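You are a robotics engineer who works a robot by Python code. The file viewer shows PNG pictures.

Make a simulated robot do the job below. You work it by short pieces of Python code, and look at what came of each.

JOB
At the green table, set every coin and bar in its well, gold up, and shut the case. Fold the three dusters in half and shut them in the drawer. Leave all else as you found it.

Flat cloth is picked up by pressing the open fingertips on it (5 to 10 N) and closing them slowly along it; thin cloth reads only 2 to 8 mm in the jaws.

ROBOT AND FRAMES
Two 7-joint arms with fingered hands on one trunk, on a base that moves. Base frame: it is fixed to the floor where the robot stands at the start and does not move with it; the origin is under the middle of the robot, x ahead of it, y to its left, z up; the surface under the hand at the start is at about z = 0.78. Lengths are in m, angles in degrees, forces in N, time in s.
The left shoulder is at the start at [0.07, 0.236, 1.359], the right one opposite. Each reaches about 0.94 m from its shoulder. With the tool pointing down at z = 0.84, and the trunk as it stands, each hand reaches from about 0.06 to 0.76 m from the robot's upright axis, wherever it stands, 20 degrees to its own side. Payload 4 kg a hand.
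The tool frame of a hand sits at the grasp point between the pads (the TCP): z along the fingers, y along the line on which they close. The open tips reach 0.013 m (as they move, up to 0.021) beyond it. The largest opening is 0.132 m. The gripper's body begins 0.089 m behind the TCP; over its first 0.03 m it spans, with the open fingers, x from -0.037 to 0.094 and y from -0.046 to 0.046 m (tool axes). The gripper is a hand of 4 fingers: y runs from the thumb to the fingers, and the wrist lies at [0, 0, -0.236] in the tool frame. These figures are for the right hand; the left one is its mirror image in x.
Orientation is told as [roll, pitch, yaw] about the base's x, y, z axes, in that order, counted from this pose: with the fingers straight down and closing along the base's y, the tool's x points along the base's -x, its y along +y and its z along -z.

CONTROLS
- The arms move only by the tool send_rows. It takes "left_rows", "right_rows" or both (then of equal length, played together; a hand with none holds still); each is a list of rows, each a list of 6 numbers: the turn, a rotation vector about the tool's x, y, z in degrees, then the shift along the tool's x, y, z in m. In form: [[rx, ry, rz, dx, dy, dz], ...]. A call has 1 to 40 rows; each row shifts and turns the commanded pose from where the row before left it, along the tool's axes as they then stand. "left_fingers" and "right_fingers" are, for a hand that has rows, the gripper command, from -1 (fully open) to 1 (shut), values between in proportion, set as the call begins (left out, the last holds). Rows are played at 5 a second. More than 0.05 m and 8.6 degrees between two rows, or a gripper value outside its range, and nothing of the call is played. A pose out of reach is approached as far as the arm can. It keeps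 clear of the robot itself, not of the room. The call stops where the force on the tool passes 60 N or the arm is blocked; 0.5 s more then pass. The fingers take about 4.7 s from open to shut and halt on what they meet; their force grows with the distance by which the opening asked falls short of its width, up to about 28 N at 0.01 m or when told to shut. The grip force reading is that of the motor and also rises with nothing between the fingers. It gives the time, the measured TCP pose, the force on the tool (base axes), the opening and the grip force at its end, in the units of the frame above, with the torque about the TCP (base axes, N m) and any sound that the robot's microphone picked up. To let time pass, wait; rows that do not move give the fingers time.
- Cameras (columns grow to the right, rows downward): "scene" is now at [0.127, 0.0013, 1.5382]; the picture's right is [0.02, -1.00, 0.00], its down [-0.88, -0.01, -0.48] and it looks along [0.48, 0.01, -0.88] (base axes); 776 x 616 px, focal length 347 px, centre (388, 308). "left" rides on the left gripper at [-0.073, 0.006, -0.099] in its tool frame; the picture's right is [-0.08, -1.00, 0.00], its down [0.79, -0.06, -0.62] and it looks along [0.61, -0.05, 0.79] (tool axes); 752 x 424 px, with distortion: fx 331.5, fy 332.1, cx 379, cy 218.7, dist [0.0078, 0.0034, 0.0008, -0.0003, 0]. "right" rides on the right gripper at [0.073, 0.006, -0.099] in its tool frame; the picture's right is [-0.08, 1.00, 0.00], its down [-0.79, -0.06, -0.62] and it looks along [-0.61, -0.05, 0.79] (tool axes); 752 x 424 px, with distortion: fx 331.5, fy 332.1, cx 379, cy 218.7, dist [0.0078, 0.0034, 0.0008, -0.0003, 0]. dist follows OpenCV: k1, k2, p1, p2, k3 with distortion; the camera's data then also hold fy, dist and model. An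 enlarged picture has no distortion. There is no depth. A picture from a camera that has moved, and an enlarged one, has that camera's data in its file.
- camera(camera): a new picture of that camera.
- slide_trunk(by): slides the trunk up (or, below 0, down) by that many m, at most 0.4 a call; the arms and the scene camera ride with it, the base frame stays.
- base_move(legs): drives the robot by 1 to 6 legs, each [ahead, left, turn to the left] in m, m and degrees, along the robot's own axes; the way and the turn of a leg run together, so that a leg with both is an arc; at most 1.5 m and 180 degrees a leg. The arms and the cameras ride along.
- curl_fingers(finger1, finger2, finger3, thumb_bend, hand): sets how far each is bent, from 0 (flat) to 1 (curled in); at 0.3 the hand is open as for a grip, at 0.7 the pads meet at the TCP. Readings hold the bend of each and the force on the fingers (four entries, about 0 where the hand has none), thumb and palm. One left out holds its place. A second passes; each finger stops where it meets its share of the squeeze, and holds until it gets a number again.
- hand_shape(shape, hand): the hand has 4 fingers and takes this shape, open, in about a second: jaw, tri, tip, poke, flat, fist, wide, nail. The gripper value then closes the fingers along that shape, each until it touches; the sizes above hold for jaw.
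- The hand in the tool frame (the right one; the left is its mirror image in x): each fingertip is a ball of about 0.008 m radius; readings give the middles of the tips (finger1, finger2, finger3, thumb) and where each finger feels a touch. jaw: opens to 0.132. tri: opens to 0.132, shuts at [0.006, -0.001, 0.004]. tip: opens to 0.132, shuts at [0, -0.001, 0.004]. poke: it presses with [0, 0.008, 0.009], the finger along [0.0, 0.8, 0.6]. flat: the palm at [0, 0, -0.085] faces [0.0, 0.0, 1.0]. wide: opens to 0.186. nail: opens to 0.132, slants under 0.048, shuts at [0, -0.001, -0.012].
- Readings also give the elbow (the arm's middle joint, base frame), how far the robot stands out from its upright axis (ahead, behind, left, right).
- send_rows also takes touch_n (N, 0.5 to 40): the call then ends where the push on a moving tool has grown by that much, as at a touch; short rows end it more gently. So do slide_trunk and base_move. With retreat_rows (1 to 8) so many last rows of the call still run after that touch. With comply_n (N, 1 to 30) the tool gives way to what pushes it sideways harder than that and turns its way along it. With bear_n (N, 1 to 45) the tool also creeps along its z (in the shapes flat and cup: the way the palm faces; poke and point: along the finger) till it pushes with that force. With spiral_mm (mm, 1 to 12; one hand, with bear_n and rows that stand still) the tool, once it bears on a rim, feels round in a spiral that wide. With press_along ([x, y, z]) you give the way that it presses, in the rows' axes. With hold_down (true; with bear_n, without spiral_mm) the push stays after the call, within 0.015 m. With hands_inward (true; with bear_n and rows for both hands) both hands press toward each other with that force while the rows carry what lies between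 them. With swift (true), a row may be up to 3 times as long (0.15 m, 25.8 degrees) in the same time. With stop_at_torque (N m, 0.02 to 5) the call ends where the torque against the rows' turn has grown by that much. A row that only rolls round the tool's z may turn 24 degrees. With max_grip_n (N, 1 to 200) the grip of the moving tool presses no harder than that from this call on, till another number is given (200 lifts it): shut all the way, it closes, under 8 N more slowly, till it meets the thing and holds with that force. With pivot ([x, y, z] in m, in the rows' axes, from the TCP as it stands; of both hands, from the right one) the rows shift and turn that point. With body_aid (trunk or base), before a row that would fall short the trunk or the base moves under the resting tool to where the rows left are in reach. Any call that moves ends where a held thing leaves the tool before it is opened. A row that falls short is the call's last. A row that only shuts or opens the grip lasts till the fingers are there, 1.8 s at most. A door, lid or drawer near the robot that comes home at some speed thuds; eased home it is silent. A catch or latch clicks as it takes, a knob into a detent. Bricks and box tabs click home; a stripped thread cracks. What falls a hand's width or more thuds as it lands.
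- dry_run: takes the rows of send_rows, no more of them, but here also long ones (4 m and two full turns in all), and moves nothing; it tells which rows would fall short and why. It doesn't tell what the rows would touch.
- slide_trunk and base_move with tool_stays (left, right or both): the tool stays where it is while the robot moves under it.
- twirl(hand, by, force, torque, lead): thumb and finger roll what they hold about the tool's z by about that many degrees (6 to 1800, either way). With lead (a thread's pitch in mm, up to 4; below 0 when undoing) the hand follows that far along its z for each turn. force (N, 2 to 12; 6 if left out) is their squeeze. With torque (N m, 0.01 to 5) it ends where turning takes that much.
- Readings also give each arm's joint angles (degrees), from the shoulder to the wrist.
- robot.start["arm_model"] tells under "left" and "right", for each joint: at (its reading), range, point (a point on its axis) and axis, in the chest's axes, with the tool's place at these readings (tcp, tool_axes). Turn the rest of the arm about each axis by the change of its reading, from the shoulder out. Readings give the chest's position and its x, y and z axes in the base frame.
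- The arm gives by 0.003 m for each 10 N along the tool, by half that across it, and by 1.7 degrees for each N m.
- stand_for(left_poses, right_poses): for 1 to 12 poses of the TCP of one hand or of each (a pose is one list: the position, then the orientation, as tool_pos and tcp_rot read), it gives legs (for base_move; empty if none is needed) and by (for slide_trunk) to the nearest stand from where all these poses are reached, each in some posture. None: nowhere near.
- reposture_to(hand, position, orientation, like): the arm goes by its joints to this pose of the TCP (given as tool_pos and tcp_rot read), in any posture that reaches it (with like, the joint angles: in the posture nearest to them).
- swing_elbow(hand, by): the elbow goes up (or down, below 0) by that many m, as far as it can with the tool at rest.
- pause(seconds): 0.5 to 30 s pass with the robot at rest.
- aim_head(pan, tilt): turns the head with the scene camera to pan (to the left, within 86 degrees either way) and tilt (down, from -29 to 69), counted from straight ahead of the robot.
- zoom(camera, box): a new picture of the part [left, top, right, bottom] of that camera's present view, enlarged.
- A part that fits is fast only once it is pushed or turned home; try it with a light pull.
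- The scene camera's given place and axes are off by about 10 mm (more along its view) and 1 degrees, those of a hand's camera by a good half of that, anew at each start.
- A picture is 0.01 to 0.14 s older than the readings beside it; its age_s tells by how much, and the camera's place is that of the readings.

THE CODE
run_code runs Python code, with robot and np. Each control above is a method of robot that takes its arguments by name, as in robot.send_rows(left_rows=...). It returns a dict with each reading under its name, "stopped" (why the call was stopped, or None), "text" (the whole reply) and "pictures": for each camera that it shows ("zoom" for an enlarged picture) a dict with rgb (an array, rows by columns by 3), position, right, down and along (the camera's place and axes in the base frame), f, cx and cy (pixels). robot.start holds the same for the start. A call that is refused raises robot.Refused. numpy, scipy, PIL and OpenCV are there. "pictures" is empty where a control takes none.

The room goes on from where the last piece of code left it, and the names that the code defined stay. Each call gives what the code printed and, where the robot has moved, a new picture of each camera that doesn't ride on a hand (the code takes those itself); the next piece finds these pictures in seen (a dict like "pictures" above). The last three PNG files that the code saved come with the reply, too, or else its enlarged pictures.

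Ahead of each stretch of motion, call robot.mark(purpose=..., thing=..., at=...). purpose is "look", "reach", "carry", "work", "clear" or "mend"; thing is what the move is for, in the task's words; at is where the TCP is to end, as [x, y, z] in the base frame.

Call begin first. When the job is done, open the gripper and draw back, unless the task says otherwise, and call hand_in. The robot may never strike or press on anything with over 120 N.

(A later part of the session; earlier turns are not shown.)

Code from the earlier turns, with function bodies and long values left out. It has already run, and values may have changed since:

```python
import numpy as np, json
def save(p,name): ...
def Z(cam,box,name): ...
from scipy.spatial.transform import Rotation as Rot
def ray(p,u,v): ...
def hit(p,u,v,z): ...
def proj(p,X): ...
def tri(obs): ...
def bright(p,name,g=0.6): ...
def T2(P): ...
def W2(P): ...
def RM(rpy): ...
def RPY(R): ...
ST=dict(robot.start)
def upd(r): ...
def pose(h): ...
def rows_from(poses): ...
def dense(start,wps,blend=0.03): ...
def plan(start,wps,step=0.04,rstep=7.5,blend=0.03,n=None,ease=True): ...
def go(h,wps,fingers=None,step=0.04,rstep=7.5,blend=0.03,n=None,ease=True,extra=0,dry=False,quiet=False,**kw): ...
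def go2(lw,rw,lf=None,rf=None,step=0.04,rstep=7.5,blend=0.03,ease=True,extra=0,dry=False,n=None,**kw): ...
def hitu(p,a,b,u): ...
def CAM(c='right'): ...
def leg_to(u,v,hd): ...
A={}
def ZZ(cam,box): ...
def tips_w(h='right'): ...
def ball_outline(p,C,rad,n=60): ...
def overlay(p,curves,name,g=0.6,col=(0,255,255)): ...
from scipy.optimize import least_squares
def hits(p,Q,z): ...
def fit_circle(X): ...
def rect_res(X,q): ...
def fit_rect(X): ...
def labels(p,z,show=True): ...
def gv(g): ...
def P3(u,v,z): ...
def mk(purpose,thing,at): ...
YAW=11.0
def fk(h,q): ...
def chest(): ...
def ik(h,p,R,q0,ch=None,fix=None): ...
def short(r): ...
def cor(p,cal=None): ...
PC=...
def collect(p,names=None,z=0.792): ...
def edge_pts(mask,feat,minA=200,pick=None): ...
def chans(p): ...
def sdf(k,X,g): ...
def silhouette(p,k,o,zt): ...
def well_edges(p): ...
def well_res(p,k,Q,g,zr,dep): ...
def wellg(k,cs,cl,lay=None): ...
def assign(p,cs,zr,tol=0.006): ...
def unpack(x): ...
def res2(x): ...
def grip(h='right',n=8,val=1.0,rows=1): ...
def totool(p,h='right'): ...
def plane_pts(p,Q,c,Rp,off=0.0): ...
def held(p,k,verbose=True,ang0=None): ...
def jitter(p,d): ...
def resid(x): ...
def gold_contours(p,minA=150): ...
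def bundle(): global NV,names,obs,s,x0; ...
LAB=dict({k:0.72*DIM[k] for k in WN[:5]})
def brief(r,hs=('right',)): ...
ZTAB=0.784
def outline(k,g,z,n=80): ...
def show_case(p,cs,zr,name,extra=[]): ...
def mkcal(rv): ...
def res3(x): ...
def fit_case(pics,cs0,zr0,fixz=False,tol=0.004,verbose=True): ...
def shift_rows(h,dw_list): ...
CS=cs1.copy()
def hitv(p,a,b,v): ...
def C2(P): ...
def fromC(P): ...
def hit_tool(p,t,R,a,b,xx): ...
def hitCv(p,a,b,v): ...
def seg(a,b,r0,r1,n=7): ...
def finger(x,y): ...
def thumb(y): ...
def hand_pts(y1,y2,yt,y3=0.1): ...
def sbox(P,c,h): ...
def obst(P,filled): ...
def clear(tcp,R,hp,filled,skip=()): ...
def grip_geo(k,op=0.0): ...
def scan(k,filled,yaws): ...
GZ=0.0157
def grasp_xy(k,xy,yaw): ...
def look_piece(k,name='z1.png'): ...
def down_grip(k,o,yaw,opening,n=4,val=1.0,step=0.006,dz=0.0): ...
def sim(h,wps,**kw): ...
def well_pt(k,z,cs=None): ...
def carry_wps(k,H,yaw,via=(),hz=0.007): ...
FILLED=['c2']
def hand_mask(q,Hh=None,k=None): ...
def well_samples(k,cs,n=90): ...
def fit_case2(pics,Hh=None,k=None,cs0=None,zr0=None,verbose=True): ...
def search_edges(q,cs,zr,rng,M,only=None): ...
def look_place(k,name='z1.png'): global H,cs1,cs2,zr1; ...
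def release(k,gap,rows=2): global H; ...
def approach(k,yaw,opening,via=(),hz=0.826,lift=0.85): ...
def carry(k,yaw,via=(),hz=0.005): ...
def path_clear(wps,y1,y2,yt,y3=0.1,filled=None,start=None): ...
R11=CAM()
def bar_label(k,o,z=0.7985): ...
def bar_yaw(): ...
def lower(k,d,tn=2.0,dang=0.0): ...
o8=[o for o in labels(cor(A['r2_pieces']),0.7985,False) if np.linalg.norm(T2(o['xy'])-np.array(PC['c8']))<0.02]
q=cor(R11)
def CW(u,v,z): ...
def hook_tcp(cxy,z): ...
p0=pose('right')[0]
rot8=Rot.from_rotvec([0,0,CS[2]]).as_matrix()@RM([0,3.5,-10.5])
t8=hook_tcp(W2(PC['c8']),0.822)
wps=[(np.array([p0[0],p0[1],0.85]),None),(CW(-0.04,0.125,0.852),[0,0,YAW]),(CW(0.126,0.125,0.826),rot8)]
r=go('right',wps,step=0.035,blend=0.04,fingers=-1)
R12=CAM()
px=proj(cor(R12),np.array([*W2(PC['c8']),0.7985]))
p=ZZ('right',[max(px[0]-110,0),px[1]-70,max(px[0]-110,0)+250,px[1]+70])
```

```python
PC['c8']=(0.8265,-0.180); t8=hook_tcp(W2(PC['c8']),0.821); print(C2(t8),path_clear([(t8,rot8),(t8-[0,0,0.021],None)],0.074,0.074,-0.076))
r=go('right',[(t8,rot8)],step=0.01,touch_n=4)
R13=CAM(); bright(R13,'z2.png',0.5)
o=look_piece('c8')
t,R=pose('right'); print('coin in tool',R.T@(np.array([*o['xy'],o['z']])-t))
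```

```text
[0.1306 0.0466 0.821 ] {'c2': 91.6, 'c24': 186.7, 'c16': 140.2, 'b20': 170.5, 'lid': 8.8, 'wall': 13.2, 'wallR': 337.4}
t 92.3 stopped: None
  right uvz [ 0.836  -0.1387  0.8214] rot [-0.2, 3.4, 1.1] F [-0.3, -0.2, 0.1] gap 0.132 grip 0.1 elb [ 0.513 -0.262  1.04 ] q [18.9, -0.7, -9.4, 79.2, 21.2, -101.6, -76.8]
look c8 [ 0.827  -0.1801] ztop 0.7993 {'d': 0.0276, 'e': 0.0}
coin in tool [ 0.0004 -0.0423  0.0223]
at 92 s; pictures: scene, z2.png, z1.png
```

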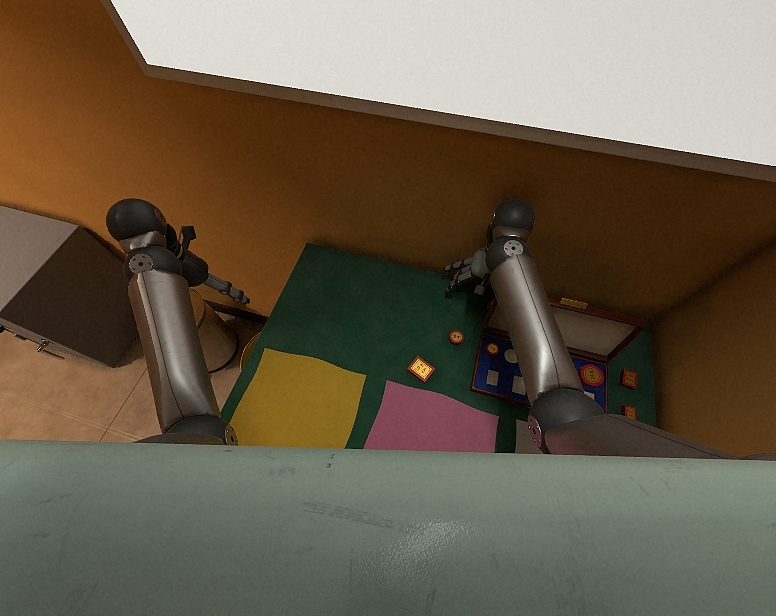

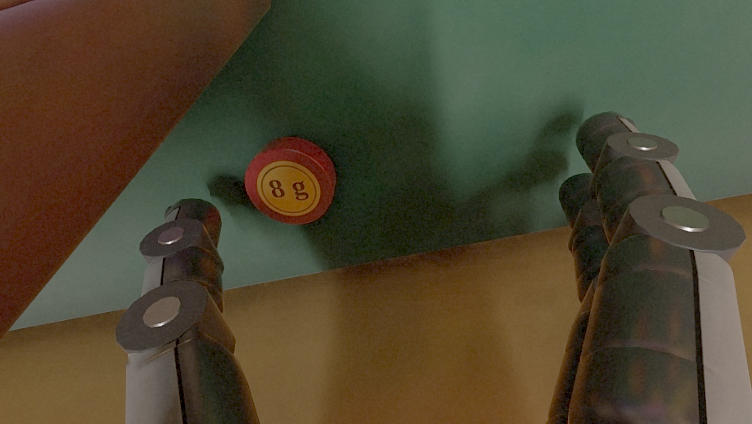

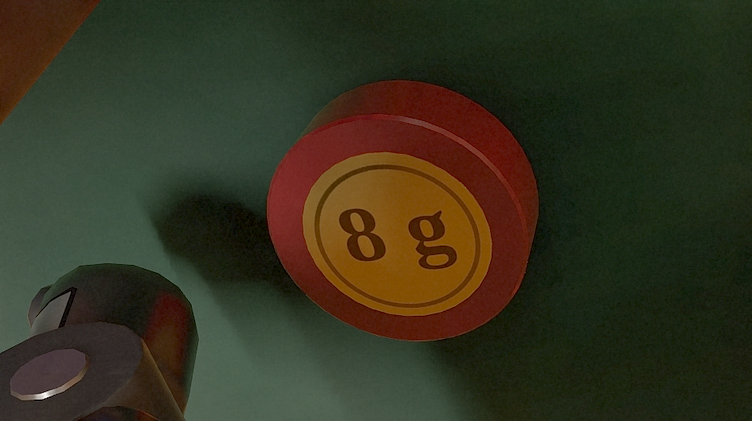

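```python
t8=hook_tcp(o['xy'],0.8008)
r=go('right',[(t8,rot8)],step=0.005,touch_n=3)
mk('work','8 g coin',t8)
r=upd(robot.send_rows(right_rows=[[0.]*6],right_fingers=gv(0.085))); brief(r); print(r['right_finger forces'],r['right_fingertips'])
def coin_in_tool(k):
    global o
    p=ZZ('right',[190,100,500,274]); bright(p,'z1.png'); t,R=pose('right')
    o=min([o for o in labels(cor(p),0.799,False)],key=lambda o:np.linalg.norm(o['xy']-t[:2])); o['z']=0.799
    c=R.T@(np.array([*o['xy'],0.799])-t); print('coin in tool',c,'C',C2(np.array([*o['xy'],0.799])),o.get('d')); return c
c=coin_in_tool('c8')
```

```text
t 94.0 stopped: None
  right uvz [ 0.836  -0.1378  0.8007] rot [0.0, 3.4, 0.6] F [-0.3, 0.1, 0.1] gap 0.132 grip 0.1 elb [ 0.51  -0.256  1.04 ] q [18.7, -1.8, -8.1, 76.1, 20.8, -98.0, -76.9]
t 95.9 stopped: None
  right uvz [ 0.8359 -0.1373  0.8009] rot [0.0, 3.4, 0.6] F [-0.3, 0.1, 0.5] gap 0.085 grip 0.1 elb [ 0.51  -0.256  1.04 ] q [18.7, -1.8, -8.2, 76.1, 20.8, -98.1, -76.9]
[0.0, 0.0, 0.1, 0.0, 0.0, 0.0] [[0.0231, 0.0489, 0.0058], [-0.0003, 0.0487, 0.0047], [-0.0221, 0.1011, -0.011], [0.0001, -0.0534, 0.0047]]
coin in tool [ 0.0006 -0.0247  0.0019] C [0.1253 0.0226 0.799 ] 0.027407495037176544
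at 96 s; pictures: scene, z1.png
```

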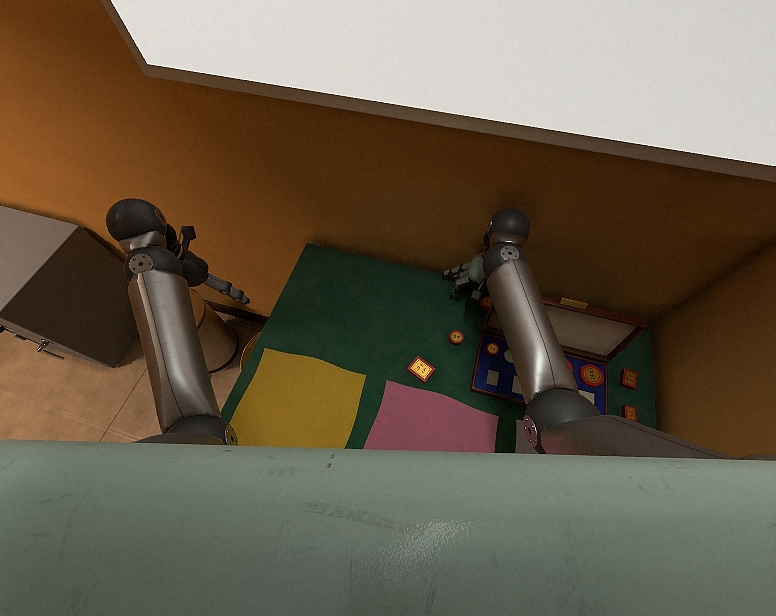

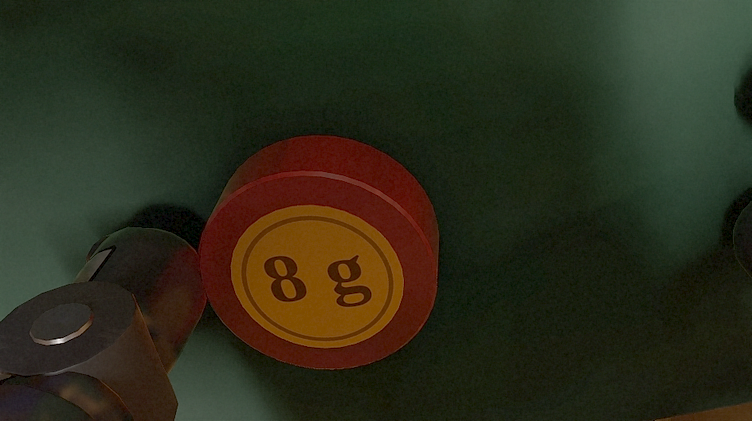

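```python
t,R=pose('right'); rot8b=Rot.from_rotvec([0,0,CS[2]]).as_matrix()@RM([0,2.0,-10.5]); tn=t+R@np.array([-0.0025,0,0]); tn[2]=0.8006
r=go('right',[(tn,rot8b)],n=2,ease=False,extra=5,fingers=gv(0.048)); print(r['right_finger forces'],r['right_fingertips'])
c=coin_in_tool('c8')
```

```text
t 97.8 stopped: None
  right uvz [ 0.8389 -0.1376  0.8004] rot [0.1, 2.2, 0.9] F [-0.2, 0.0, 0.4] gap 0.049 grip 0.1 elb [ 0.508 -0.258  1.039] q [18.3, -1.6, -8.4, 76.6, 20.7, -96.9, -76.9]
[0.1, 0.0, 0.0, 0.0, 0.1, 0.0] [[0.023, 0.0315, 0.0045], [-0.0008, 0.0321, 0.0046], [-0.023, 0.1006, -0.0116], [0.0007, -0.0341, 0.0045]]
coin in tool [ 0.0028 -0.0061  0.0015] C [0.1297 0.0409 0.799 ] 0.027359701801316014
at 98 s; pictures: scene, z1.png
```

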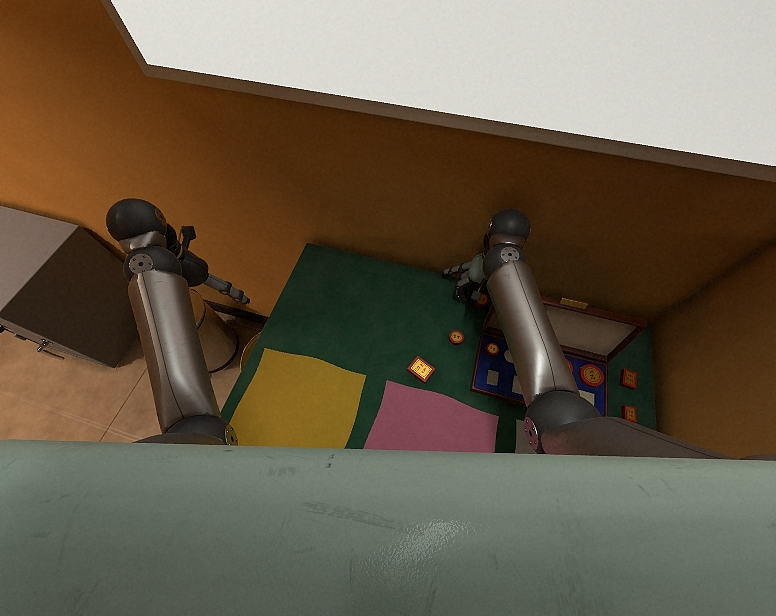

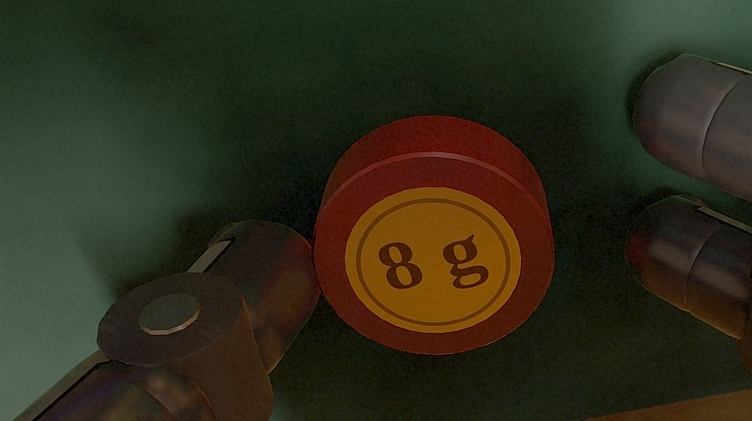

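```python
r=upd(robot.send_rows(right_rows=[[0,0,0,-0.002,0,0.0003]]+[[0.]*6]*6,right_fingers=1.0,max_grip_n=4)); brief(r); print(r['right_finger forces'],r.get('right_touch'))
p=ZZ('right',[260,105,510,246]); bright(p,'z1.png'); H=held(p,'c8')
```

```text
t 99.7 stopped: None
  right uvz [ 0.8406 -0.1377  0.8006] rot [0.1, 2.2, 0.9] F [-0.3, -0.2, 0.8] gap 0.03 grip 3.5 elb [ 0.51  -0.257  1.039] q [18.5, -1.6, -8.3, 76.3, 20.6, -96.9, -76.9]
[1.0, 0.2, 0.0, 0.0, 1.2, 0.1] [[0.0181, 0.0116, 0.0052], None, None, [0.0016, -0.0179, 0.0032]]
held c8 top-tcp uvz [-0.0035  0.0006 -0.0026] bot uvz [ 0.8373 -0.1374  0.784 ] normal uv deg [-1.2  1.1] ang 0.0 res 3e-05 0.00506
at 100 s; pictures: scene, z1.png
```

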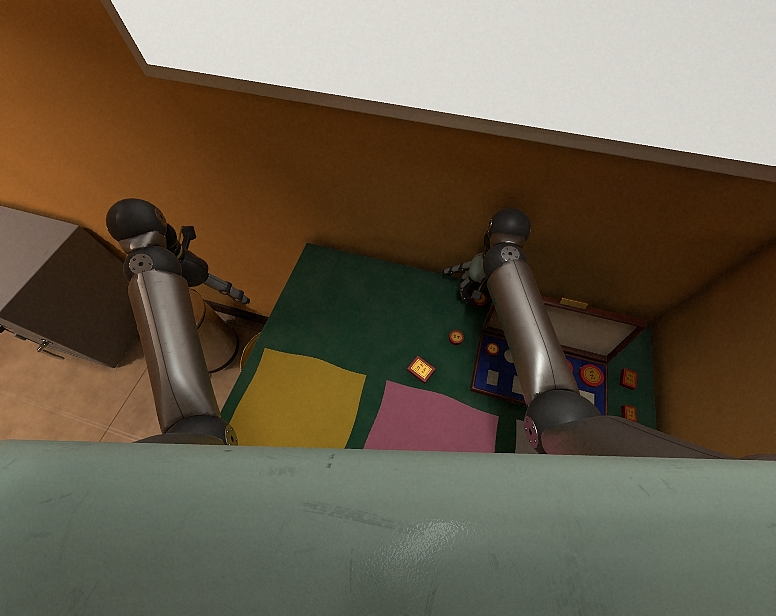

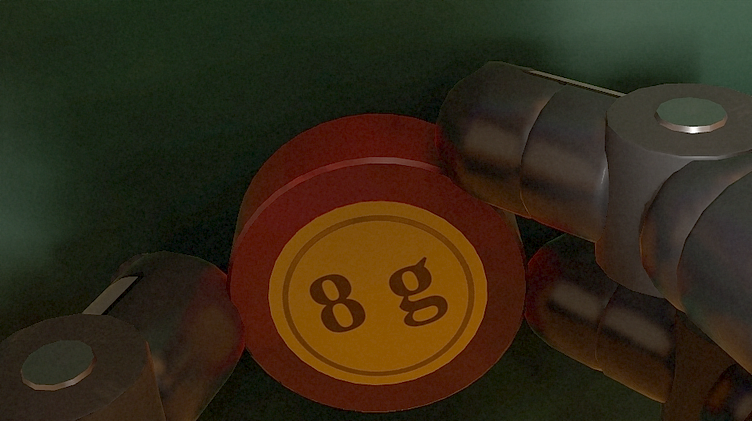

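```python
r=upd(robot.pause(seconds=0.5)); brief(r); print(r['right_finger forces'],r.get('right_touch'),r['right_fingertips'])
p=ZZ('right',[260,105,510,246]); bright(p,'z1.png'); H=held(p,'c8')
```

```text
t 100.2 stopped: None
  right uvz [ 0.8406 -0.1378  0.8005] rot [0.1, 2.2, 0.9] F [-0.2, 0.0, 0.5] gap 0.0293 grip 3.2 elb [ 0.51  -0.257  1.039] q [18.5, -1.6, -8.3, 76.3, 20.6, -96.9, -77.0]
[1.4, 1.2, 0.0, 0.1, 2.7, 0.1] [[0.0182, 0.0124, 0.0054], [0.0011, 0.0186, 0.0047], None, [0.001, -0.0174, 0.0036]] [[0.0229, 0.0163, 0.0048], [-0.0002, 0.027, 0.0052], [-0.023, 0.0954, -0.0072], [-0.0001, -0.025, 0.0041]]
held c8 top-tcp uvz [-0.0033  0.0014 -0.0031] bot uvz [ 0.8375 -0.1365  0.7834] normal uv deg [-0.4  0.5] ang -0.0 res 5e-05 0.00346
at 100 s; pictures: scene, z1.png
```

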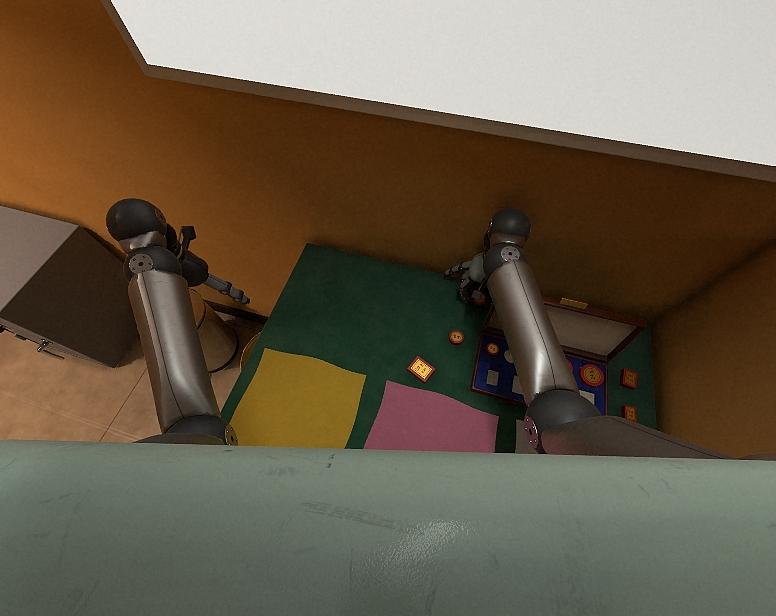

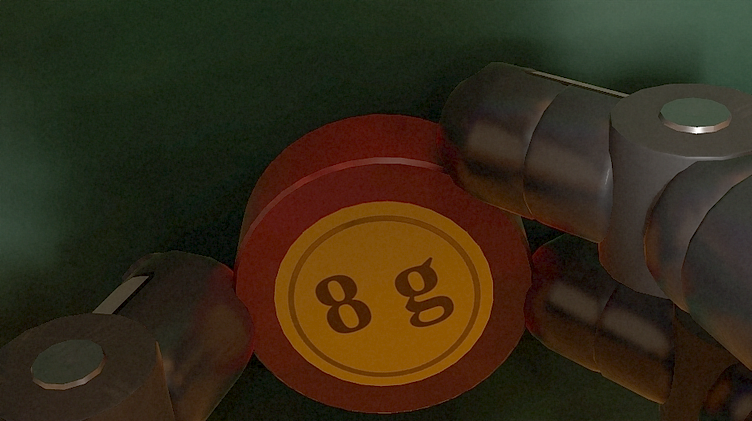

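```python
yaw=YAW+18; p0,R=pose('right')
wps,end=carry_wps('c8',H,yaw,hz=0.005)
wps=[(p0+[0,0,0.014],None),(CW(0.132,0.125,0.835),None),(CW(-0.015,0.125,0.852),[0,0,yaw-6])]+wps[1:]
print(path_clear(wps,0.016,0.027,-0.025),short(go('right',wps,dry=True)))
mk('carry','8 g coin',end); r=go('right',wps,step=0.025,blend=0.025,extra=1); print(r['right_finger forces'])
if not r['stopped']: d=look_place('c8')
```

```text
{'c2': 15.8, 'c24': 59.0, 'c16': 6.0, 'b20': 24.7, 'lid': 10.9, 'wall': 14.1, 'wallR': 217.7} every row is in reach
t 104.6 stopped: None
  right uvz [ 0.7092 -0.2821  0.8224] rot [0.0, -0.1, 29.0] F [-0.6, 0.2, 0.1] gap 0.0293 grip 3.6 elb [ 0.359 -0.343  1.012] q [-9.8, 4.7, 1.9, 112.0, 22.3, -103.1, -115.7]
[1.5, 1.2, 0.1, 0.0, 2.8, 0.0]
held c8 top-tcp uvz [-0.0042 -0.0004 -0.0018] bot uvz [ 0.7058 -0.2824  0.8067] normal uv deg [-3.3 -0.2] ang -0.0 res 2e-05 0.00557
case [[('c8', 35), ('b5', 37), ('b10', 75), ('b50', 6)], [('c8', 35)]] [ 0.7063 -0.1864] 11.4 0.8001 res 8e-05
to well (all) [ 0.0012 -0.0012 -0.0066]
to well (own edge, n=37) [ 0.0012 -0.0012 -0.0066] dang
at 105 s; pictures: scene, z1.png, z2.png
```

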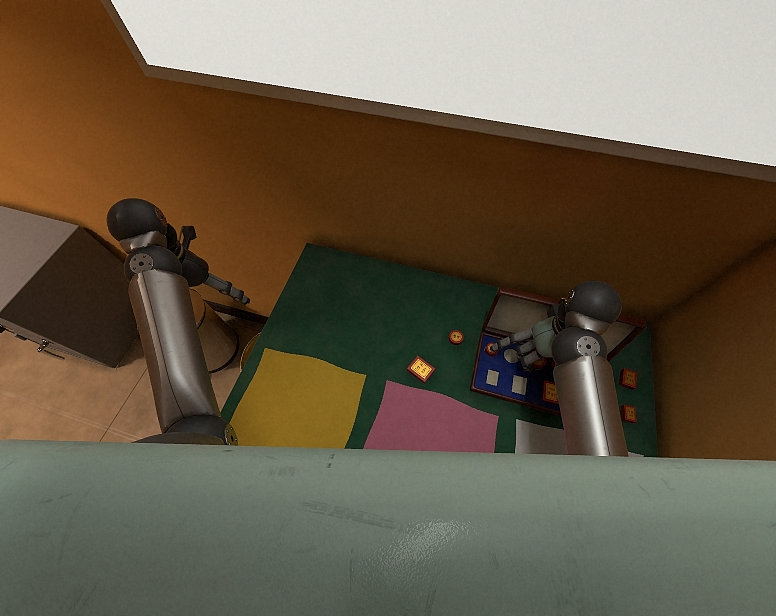

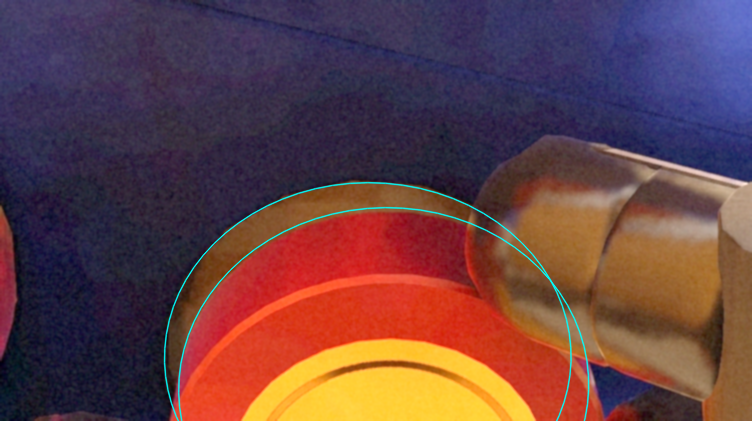

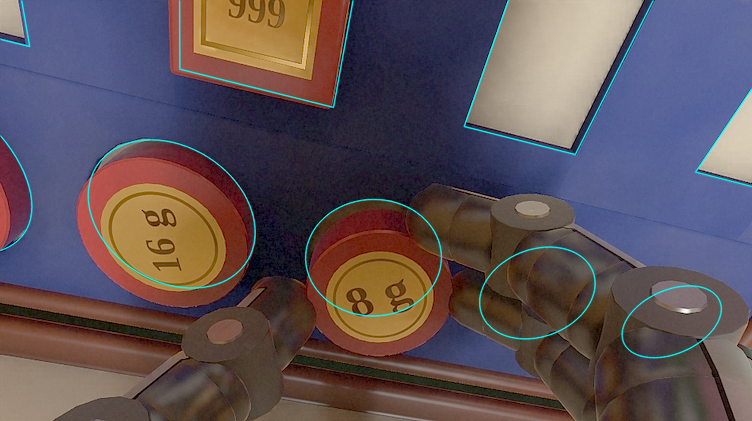

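```python
d=lower('c8',W2([0.0004,-0.0013,0]))
```

```text
t 107.2 stopped: stopped in row 10 (right hand): the force on the tool changed by as much as was asked; the commanded pose now lies on the row's line, as far along as the tool got
  right uvz [ 0.7091 -0.2837  0.8153] rot [-0.1, -0.2, 28.9] F [-0.1, 0.0, 2.0] gap 0.0293 grip 3.3 elb [ 0.358 -0.34   1.012] q [-9.9, 4.2, 2.3, 111.1, 22.2, -101.8, -116.2]
  !! stopped in row 10 (right hand): the force on the tool changed by as much as was asked; the commanded pose now lies on the row's line, as far along as the tool got
[2.3, 1.2, 0.0, 0.0, 3.7, 0.0] [[0.0188, 0.013, 0.0071], [0.0004, 0.0196, 0.0049], None, [0.0007, -0.0194, 0.0058]]
held c8 top-tcp uvz [-0.0039 -0.0004 -0.002 ] bot uvz [ 0.7061 -0.284   0.7994] normal uv deg [-3.8 -0.6] ang -0.0 res 2e-05 0.00566
case [[('b5', 20), ('b10', 77)], []] [ 0.7064 -0.1866] 11.26 0.8001 res 3e-05
to well (all) [0.0008 0.0002 0.0007]
to well (own edge, n=0) [0.0008 0.0002 0.0007] dang
at 107 s; pictures: scene, z1.png, z2.png
```

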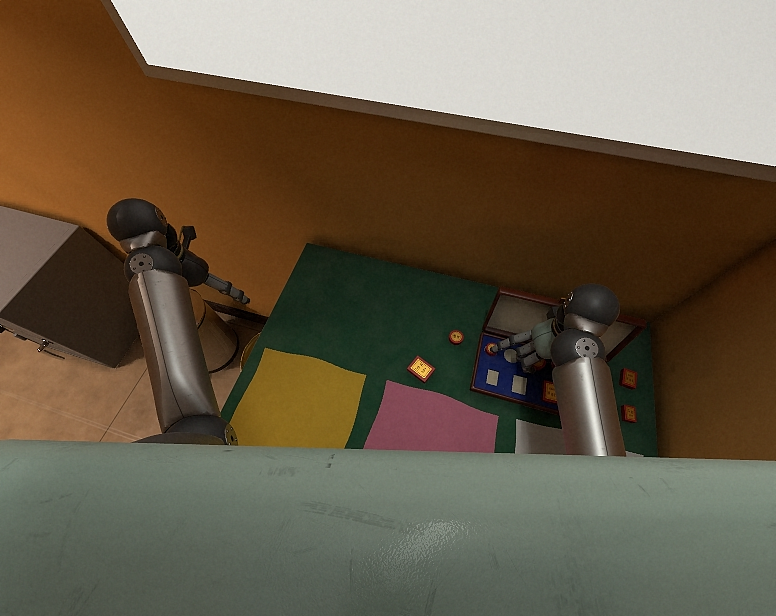

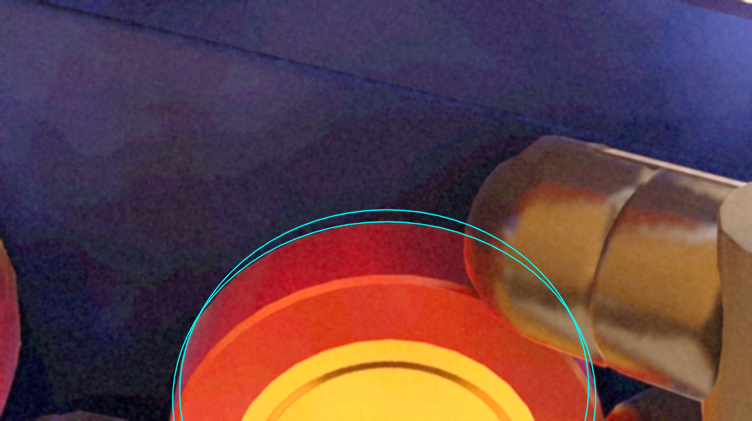

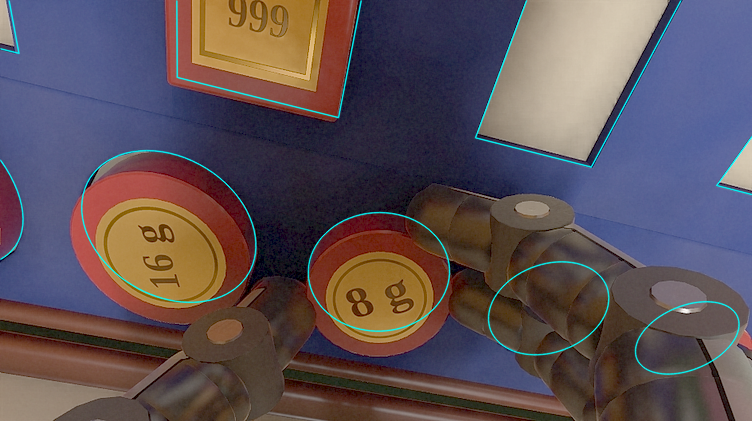

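```python
e=release('c8',0.042)
```

```text
t 108.9 stopped: None
  right uvz [ 0.7091 -0.2822  0.8154] rot [-0.1, -0.2, 29.1] F [-0.5, 3.3, 2.0] gap 0.0485 grip 0.0 elb [ 0.358 -0.34   1.012] q [-9.9, 4.1, 2.2, 111.1, 22.2, -101.8, -116.3]
[1.0, 0.0, 0.0, 0.1, 3.5, 0.0]
held c8 top-tcp uvz [-0.0029 -0.0016 -0.005 ] bot uvz [ 0.7064 -0.2838  0.7964] normal uv deg [-0.9  0.1] ang -0.0 res 3e-05 0.00044
well - piece [0.0005 0.     0.0037]
at 109 s; pictures: scene, z1.png
```

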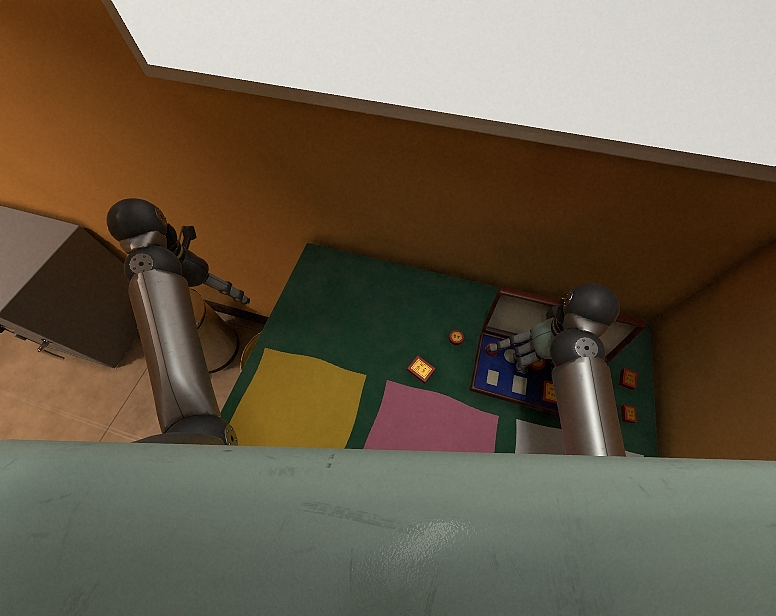

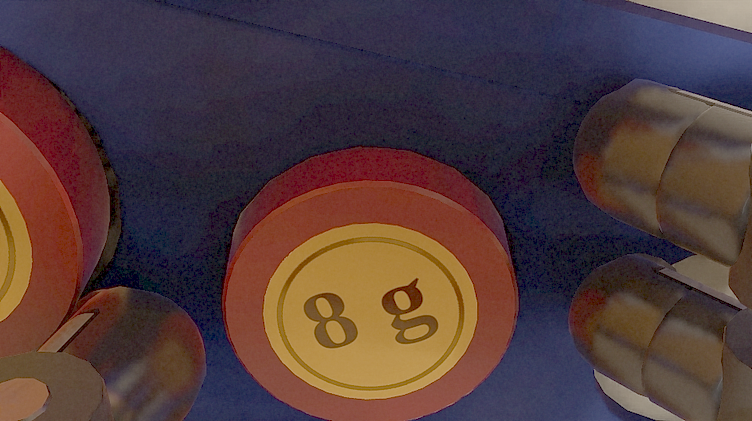

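```python
FILLED.append('c8'); p0,R=pose('right'); yaw=YAW+2
g=grasp_xy('c4',W2(PC['c4']),yaw); mk('reach','4 g coin',[*g,ZTAB+GZ])
a=p0+R@np.array([0,0.0015,0])+[0,0,0.002]
wps=[(a,None),(a+[0,0,0.032],None),(np.array([*(g+W2([-0.015,0])),0.85]),[0,0,yaw]),(np.array([*g,0.826]),[0,0,yaw])]
print(path_clear(wps+[(np.array([*g,0.80]),None)],0.032,0.032,-0.033,filled=[]))
r=upd(robot.send_rows(right_rows=rows_from([pose('right')]+plan((a,R),wps[1:],0.03,7.5,0.02)))); brief(r)
o=look_piece('c4')
scan('c4',['c2','c8','c16','b20'],[30,34,38,42])
p=ZZ('scene',[465,320,625,447]); bright(p,'z2.png')
```

```text
{'lid': 8.8, 'wall': 138.5, 'wallR': 215.7}
t 112.2 stopped: None
  right uvz [ 0.7256 -0.1038  0.8263] rot [-0.1, 0.0, 12.7] F [-0.1, -0.2, 0.7] gap 0.0415 grip 0.1 elb [ 0.435 -0.305  1.015] q [4.4, 4.1, -24.4, 100.3, 23.8, -103.7, -75.8]
look c4 [ 0.718  -0.1043] ztop 0.7989 {'d': 0.0239, 'e': 0.0}
c4 30  | c2:-0.8 lid:2.5 rimB:8.0 | c2:-3.7 lid:2.5 rimB:7.4
c4 34  | c2:0.3 lid:1.8 rimB:7.0 | c2:-2.1 lid:1.8 rimB:6.3
c4 38  | lid:1.4 c2:1.5 rimB:6.1 | c2:-0.3 lid:1.4 rimB:5.4
c4 42  | lid:1.2 c2:2.9 rimB:5.3 | lid:0.9 c2:1.6 rimB:4.5
at 112 s; pictures: scene, z1.png, z2.png
```

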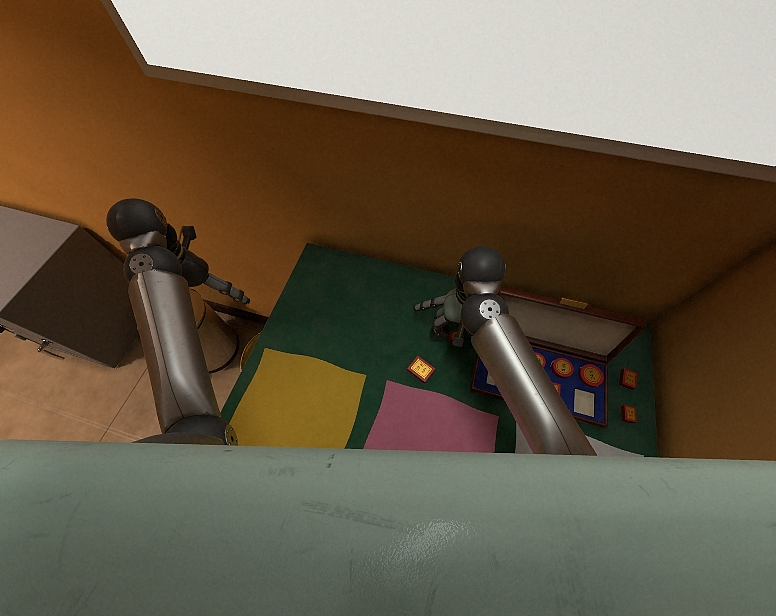

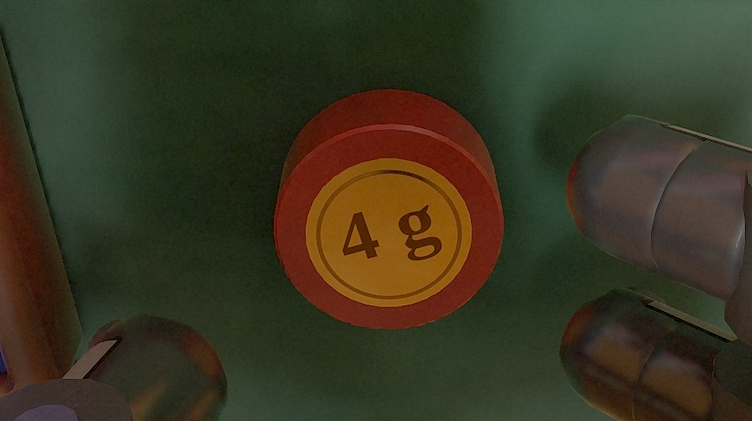

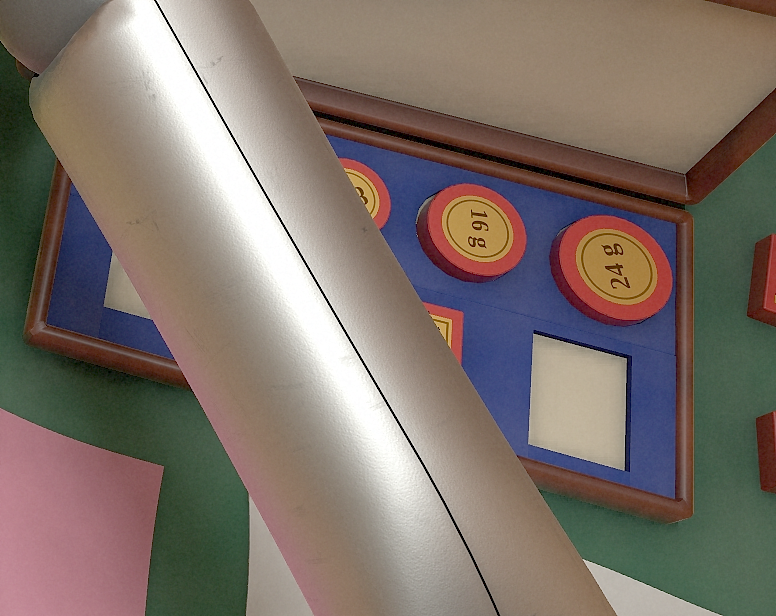

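```python
H=down_grip('c4',o,yaw,0.045,step=0.008,dz=0.0)
ff=ST['right_finger forces']
if min(ff[0],ff[1],ff[4])>0.6:
    yaw=YAW+38; d=carry('c4',yaw,via=[(P3(0.69,-0.16,0.85),[0,0,YAW+22])])
```

```text
t 113.4 stopped: None
  right uvz [ 0.7241 -0.1035  0.8001] rot [-0.2, 0.2, 13.2] F [-0.6, 0.0, 0.4] gap 0.0432 grip 0.1 elb [ 0.427 -0.299  1.014] q [3.3, 2.8, -23.3, 96.7, 23.2, -99.6, -76.9]
t 115.5 stopped: None
  right uvz [ 0.7238 -0.103   0.7997] rot [-0.2, 0.1, 13.2] F [-0.6, -0.1, 0.4] gap 0.0243 grip 3.7 elb [ 0.427 -0.299  1.014] q [3.3, 2.8, -23.4, 96.7, 23.2, -99.5, -76.9]
  ff [1.1, 1.3, 0.0, 0.0, 2.5, 0.0] [[0.0226, 0.0147, 0.0052], [0.0005, 0.0226, 0.0055], [-0.0228, 0.0959, -0.007], [-0.0003, -0.0241, 0.0041]]
[[0.0172, 0.0092, 0.0062], [0.0015, 0.0153, 0.0057], None, [0.0007, -0.0163, 0.0035]]
held c4 top-tcp uvz [-0.0055 -0.0005 -0.0015] bot uvz [ 0.7186 -0.1037  0.7842] normal uv deg [-1.   0.6] ang 0.0 res 3e-05 0.00275
t 117.9 stopped: None
  right uvz [ 0.7102 -0.2279  0.8211] rot [0.4, -0.2, 48.9] F [-0.2, -0.1, 0.4] gap 0.024 grip 3.8 elb [ 0.367 -0.328  1.011] q [-7.9, 3.1, -3.2, 110.5, 13.9, -102.6, -122.8]
[1.5, 1.9, 0.1, 0.0, 3.7, 0.1]
held c4 top-tcp uvz [-0.0048 -0.0038 -0.0006] bot uvz [ 0.7053 -0.2318  0.8065] normal uv deg [0.4 0.2] ang 0.0 res 3e-05 0.00367
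case [[('c4', 39), ('b5', 116), ('b10', 48)], [('c4', 30), ('b5', 10)]] [ 0.7064 -0.1871] 11.56 0.8003 res 0.0001
to well (all) [ 0.0016 -0.0014 -0.0062]
to well (own edge, n=31) [ 0.0018 -0.0015 -0.0062] dang
at 118 s; pictures: scene, z1.png, z2.png
```

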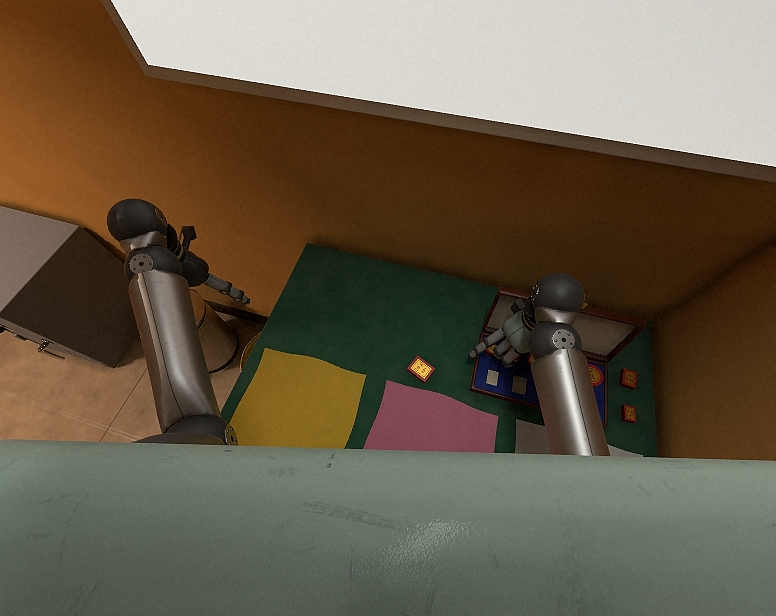

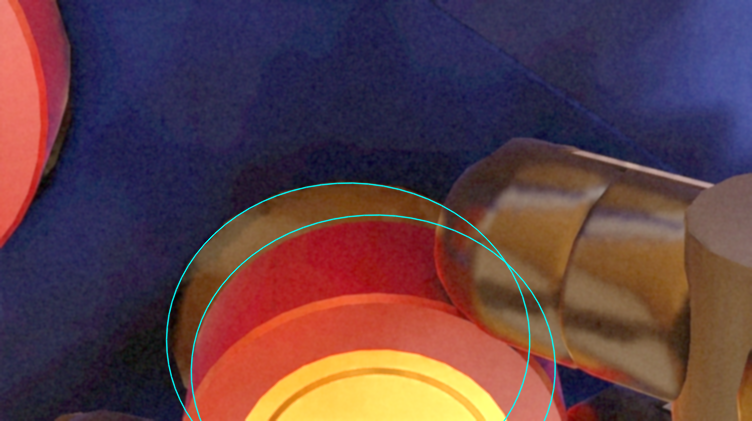

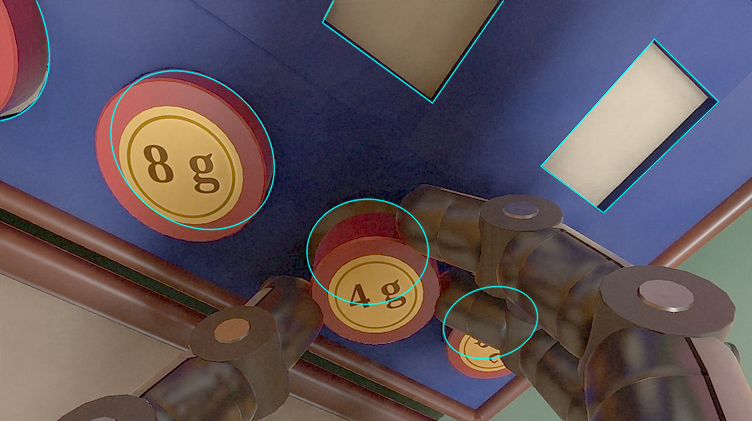

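```python
d=lower('c4',W2([0.0013,-0.0019,0]),tn=1.8)
```

```text
t 120.3 stopped: stopped in row 10 (right hand): the force on the tool changed by as much as was asked; the commanded pose now lies on the row's line, as far along as the tool got
  right uvz [ 0.7116 -0.2292  0.8159] rot [0.3, -0.1, 48.9] F [-0.2, 0.1, 0.2] gap 0.024 grip 3.8 elb [ 0.366 -0.327  1.011] q [-7.8, 2.8, -2.8, 109.6, 13.7, -101.8, -123.1]
  !! stopped in row 10 (right hand): the force on the tool changed by as much as was asked; the commanded pose now lies on the row's line, as far along as the tool got
[1.7, 2.0, 0.0, 0.1, 3.8, 0.1] [[0.0167, 0.0103, 0.0047], [0.0019, 0.0159, 0.0047], None, [0.0012, -0.0165, 0.0046]]
held c4 top-tcp uvz [-0.0047 -0.0039 -0.0008] bot uvz [ 0.7069 -0.2331  0.8011] normal uv deg [0.1 0. ] ang -0.0 res 2e-05 0.00465
case [[('b5', 116), ('b10', 48)], [('c4', 13)]] [ 0.7065 -0.1871] 11.44 0.8001 res 9e-05
to well (all) [-0.0001 -0.0001 -0.001 ]
to well (own edge, n=21) [ 0.0001 -0.     -0.001 ] dang
at 120 s; pictures: scene, z1.png, z2.png
```

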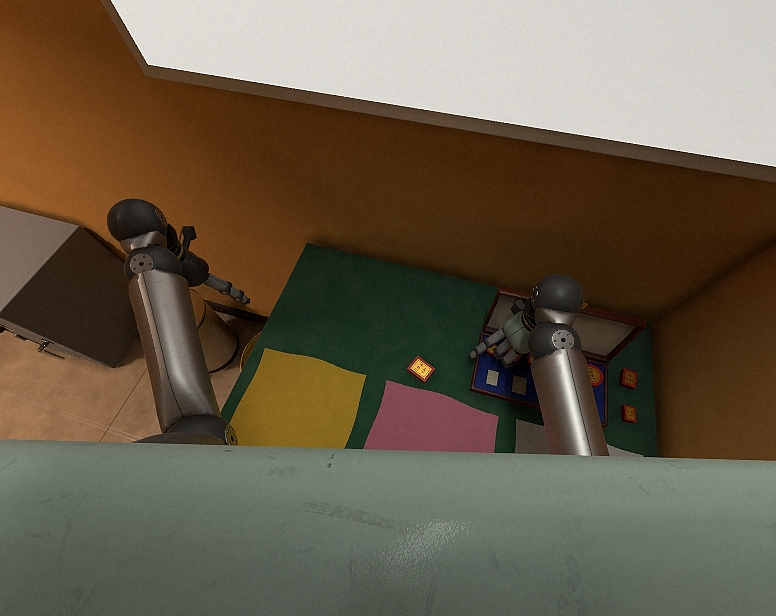

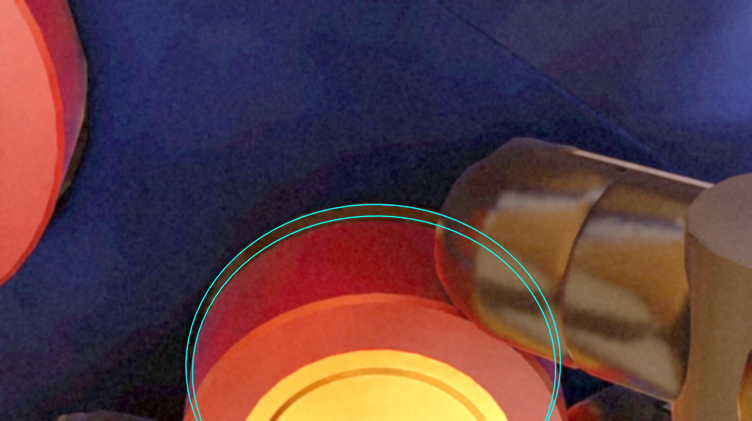

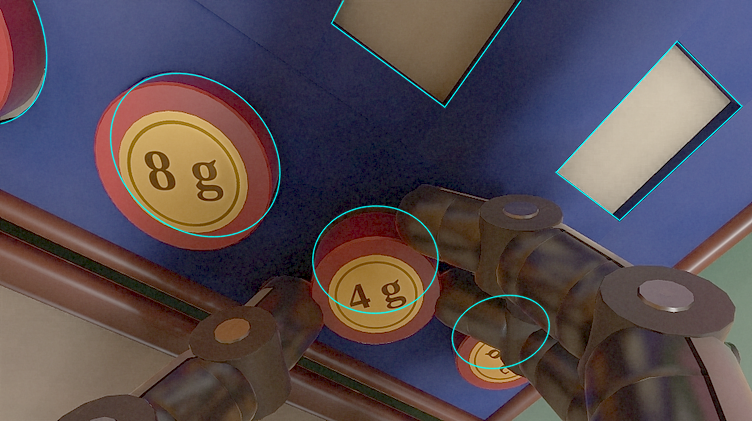

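```python
e=release('c4',0.036)
def seated(k,cam='right',name='z2.png'):
    c=well_pt(k,0.8101); P=cor(CAM()); px=proj(P,c); 
    x0=min(max(px[0]-110,0),752-220); y0=min(max(px[1]-62,0),424-124); p=ZZ('right',[x0,y0,x0+220,y0+124]); bright(p,name,0.5); q=cor(p)
    Qs=[Q for Q in gold_contours(p) if len(Q)>30]
    if not Qs: print(k,'no label'); return
    Q=min(Qs,key=lambda Q:np.linalg.norm(Q.mean(0)-proj(q,c)))
    def f(x):
        Rp=Rot.from_rotvec([x[3],x[4],0]).as_matrix()@Rot.from_rotvec([0,0,x[5]]).as_matrix()
        return np.append(sdf(k,plane_pts(q,Q,x[:3],Rp),[0,0,LAB[k]] if k[0]=='c' else [0,0,0,*LAB[k]]),1e-4*(x[5]-CS[2]))
    s_=least_squares(f,[*c,0,0,CS[2]],loss='cauchy',f_scale=1e-4,x_scale=[1e-3]*3+[0.05]*3); n_=Rot.from_rotvec([s_.x[3],s_.x[4],0]).as_matrix()[:,2]
    print(k,'top - seated top (uvz)',T2(s_.x[:3]-c),'tilt',np.degrees(T2(n_)[:2]).round(1),'n',len(Q),'px',px.round())
seated('c16')
```

```text
t 121.8 stopped: None
  right uvz [ 0.7116 -0.2292  0.8161] rot [0.3, -0.2, 48.9] F [-0.4, -0.2, 0.3] gap 0.0355 grip 0.0 elb [ 0.367 -0.327  1.011] q [-7.8, 2.8, -2.7, 109.6, 13.7, -101.8, -123.1]
[0.1, 0.0, 0.0, 0.0, 0.0, 0.1]
held c4 top-tcp uvz [-0.004  -0.0038 -0.0061] bot uvz [ 0.7079 -0.2329  0.7961] normal uv deg [-1.  -0.3] ang -0.0 res 3e-05 0.00029
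well - piece [-0.0008 -0.0002  0.0041]
c16 top - seated top (uvz) [ 0.0006 -0.0028  0.0008] tilt [-0.5  0.2] n 547 px [56. 11.]
at 122 s; pictures: scene, z1.png, z2.png
```

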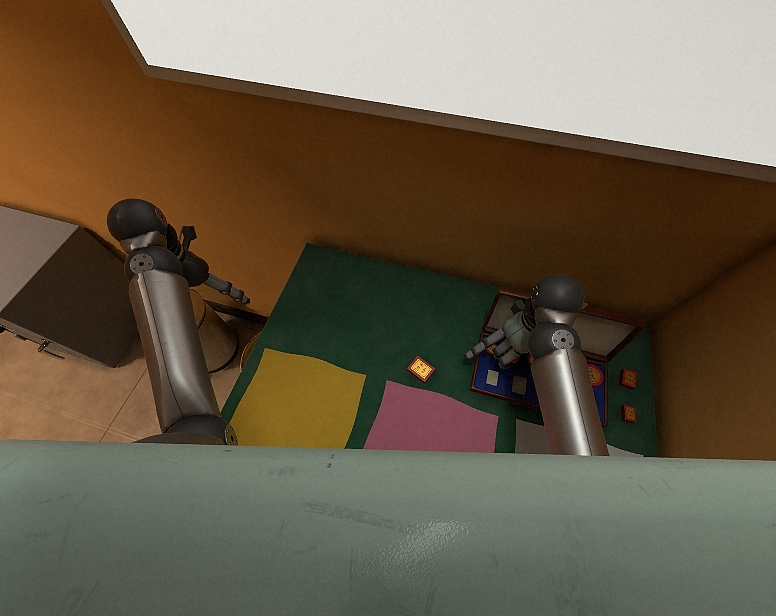

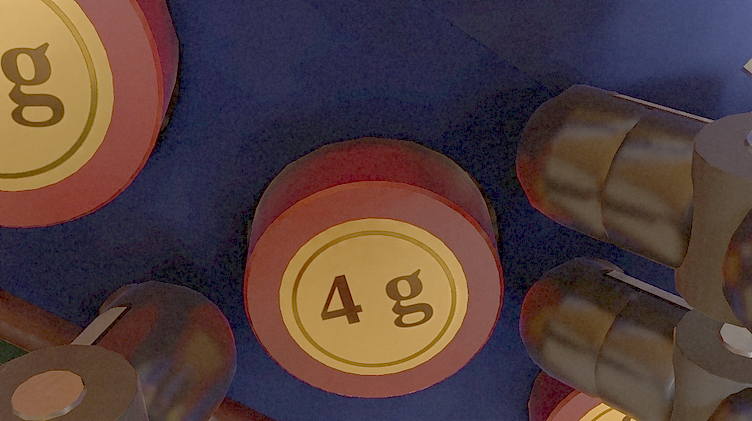

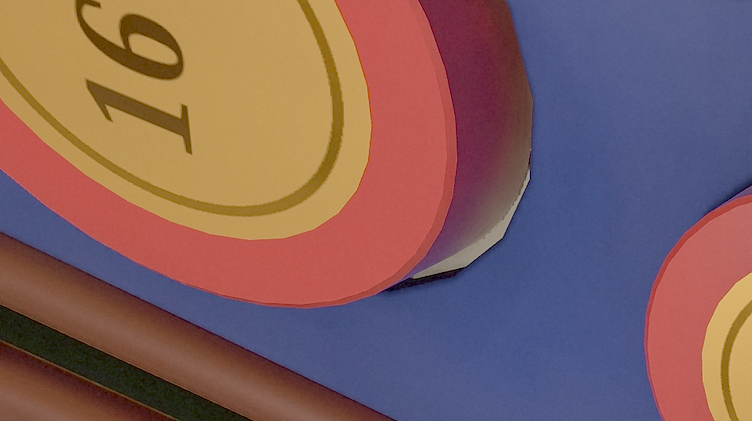

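```python
FILLED.append('c4'); CS=np.array([*W2([0.7060,-0.1863]),np.radians(11.3)]); ZR=0.8008
yaw=78.3; via=[(P3(0.665,-0.17,0.853),[0,0,YAW+45])]
o=approach('b50',yaw,None,via=via)
```

```text
t 124.0 stopped: None
  right uvz [ 0.6231 -0.0404  0.825 ] rot [-0.2, 0.2, 78.5] F [-0.4, 0.0, 0.4] gap 0.0355 grip 0.0 elb [ 0.384 -0.307  1.011] q [-3.5, 3.0, -33.3, 107.8, 1.3, -103.2, -110.2]
look b50 [ 0.6222 -0.046 ] ztop 0.798 {'ang': 78.4186, 'L': 0.0384, 'W': 0.0282, 'e': 0.0}
at 124 s; pictures: scene, z1.png
```

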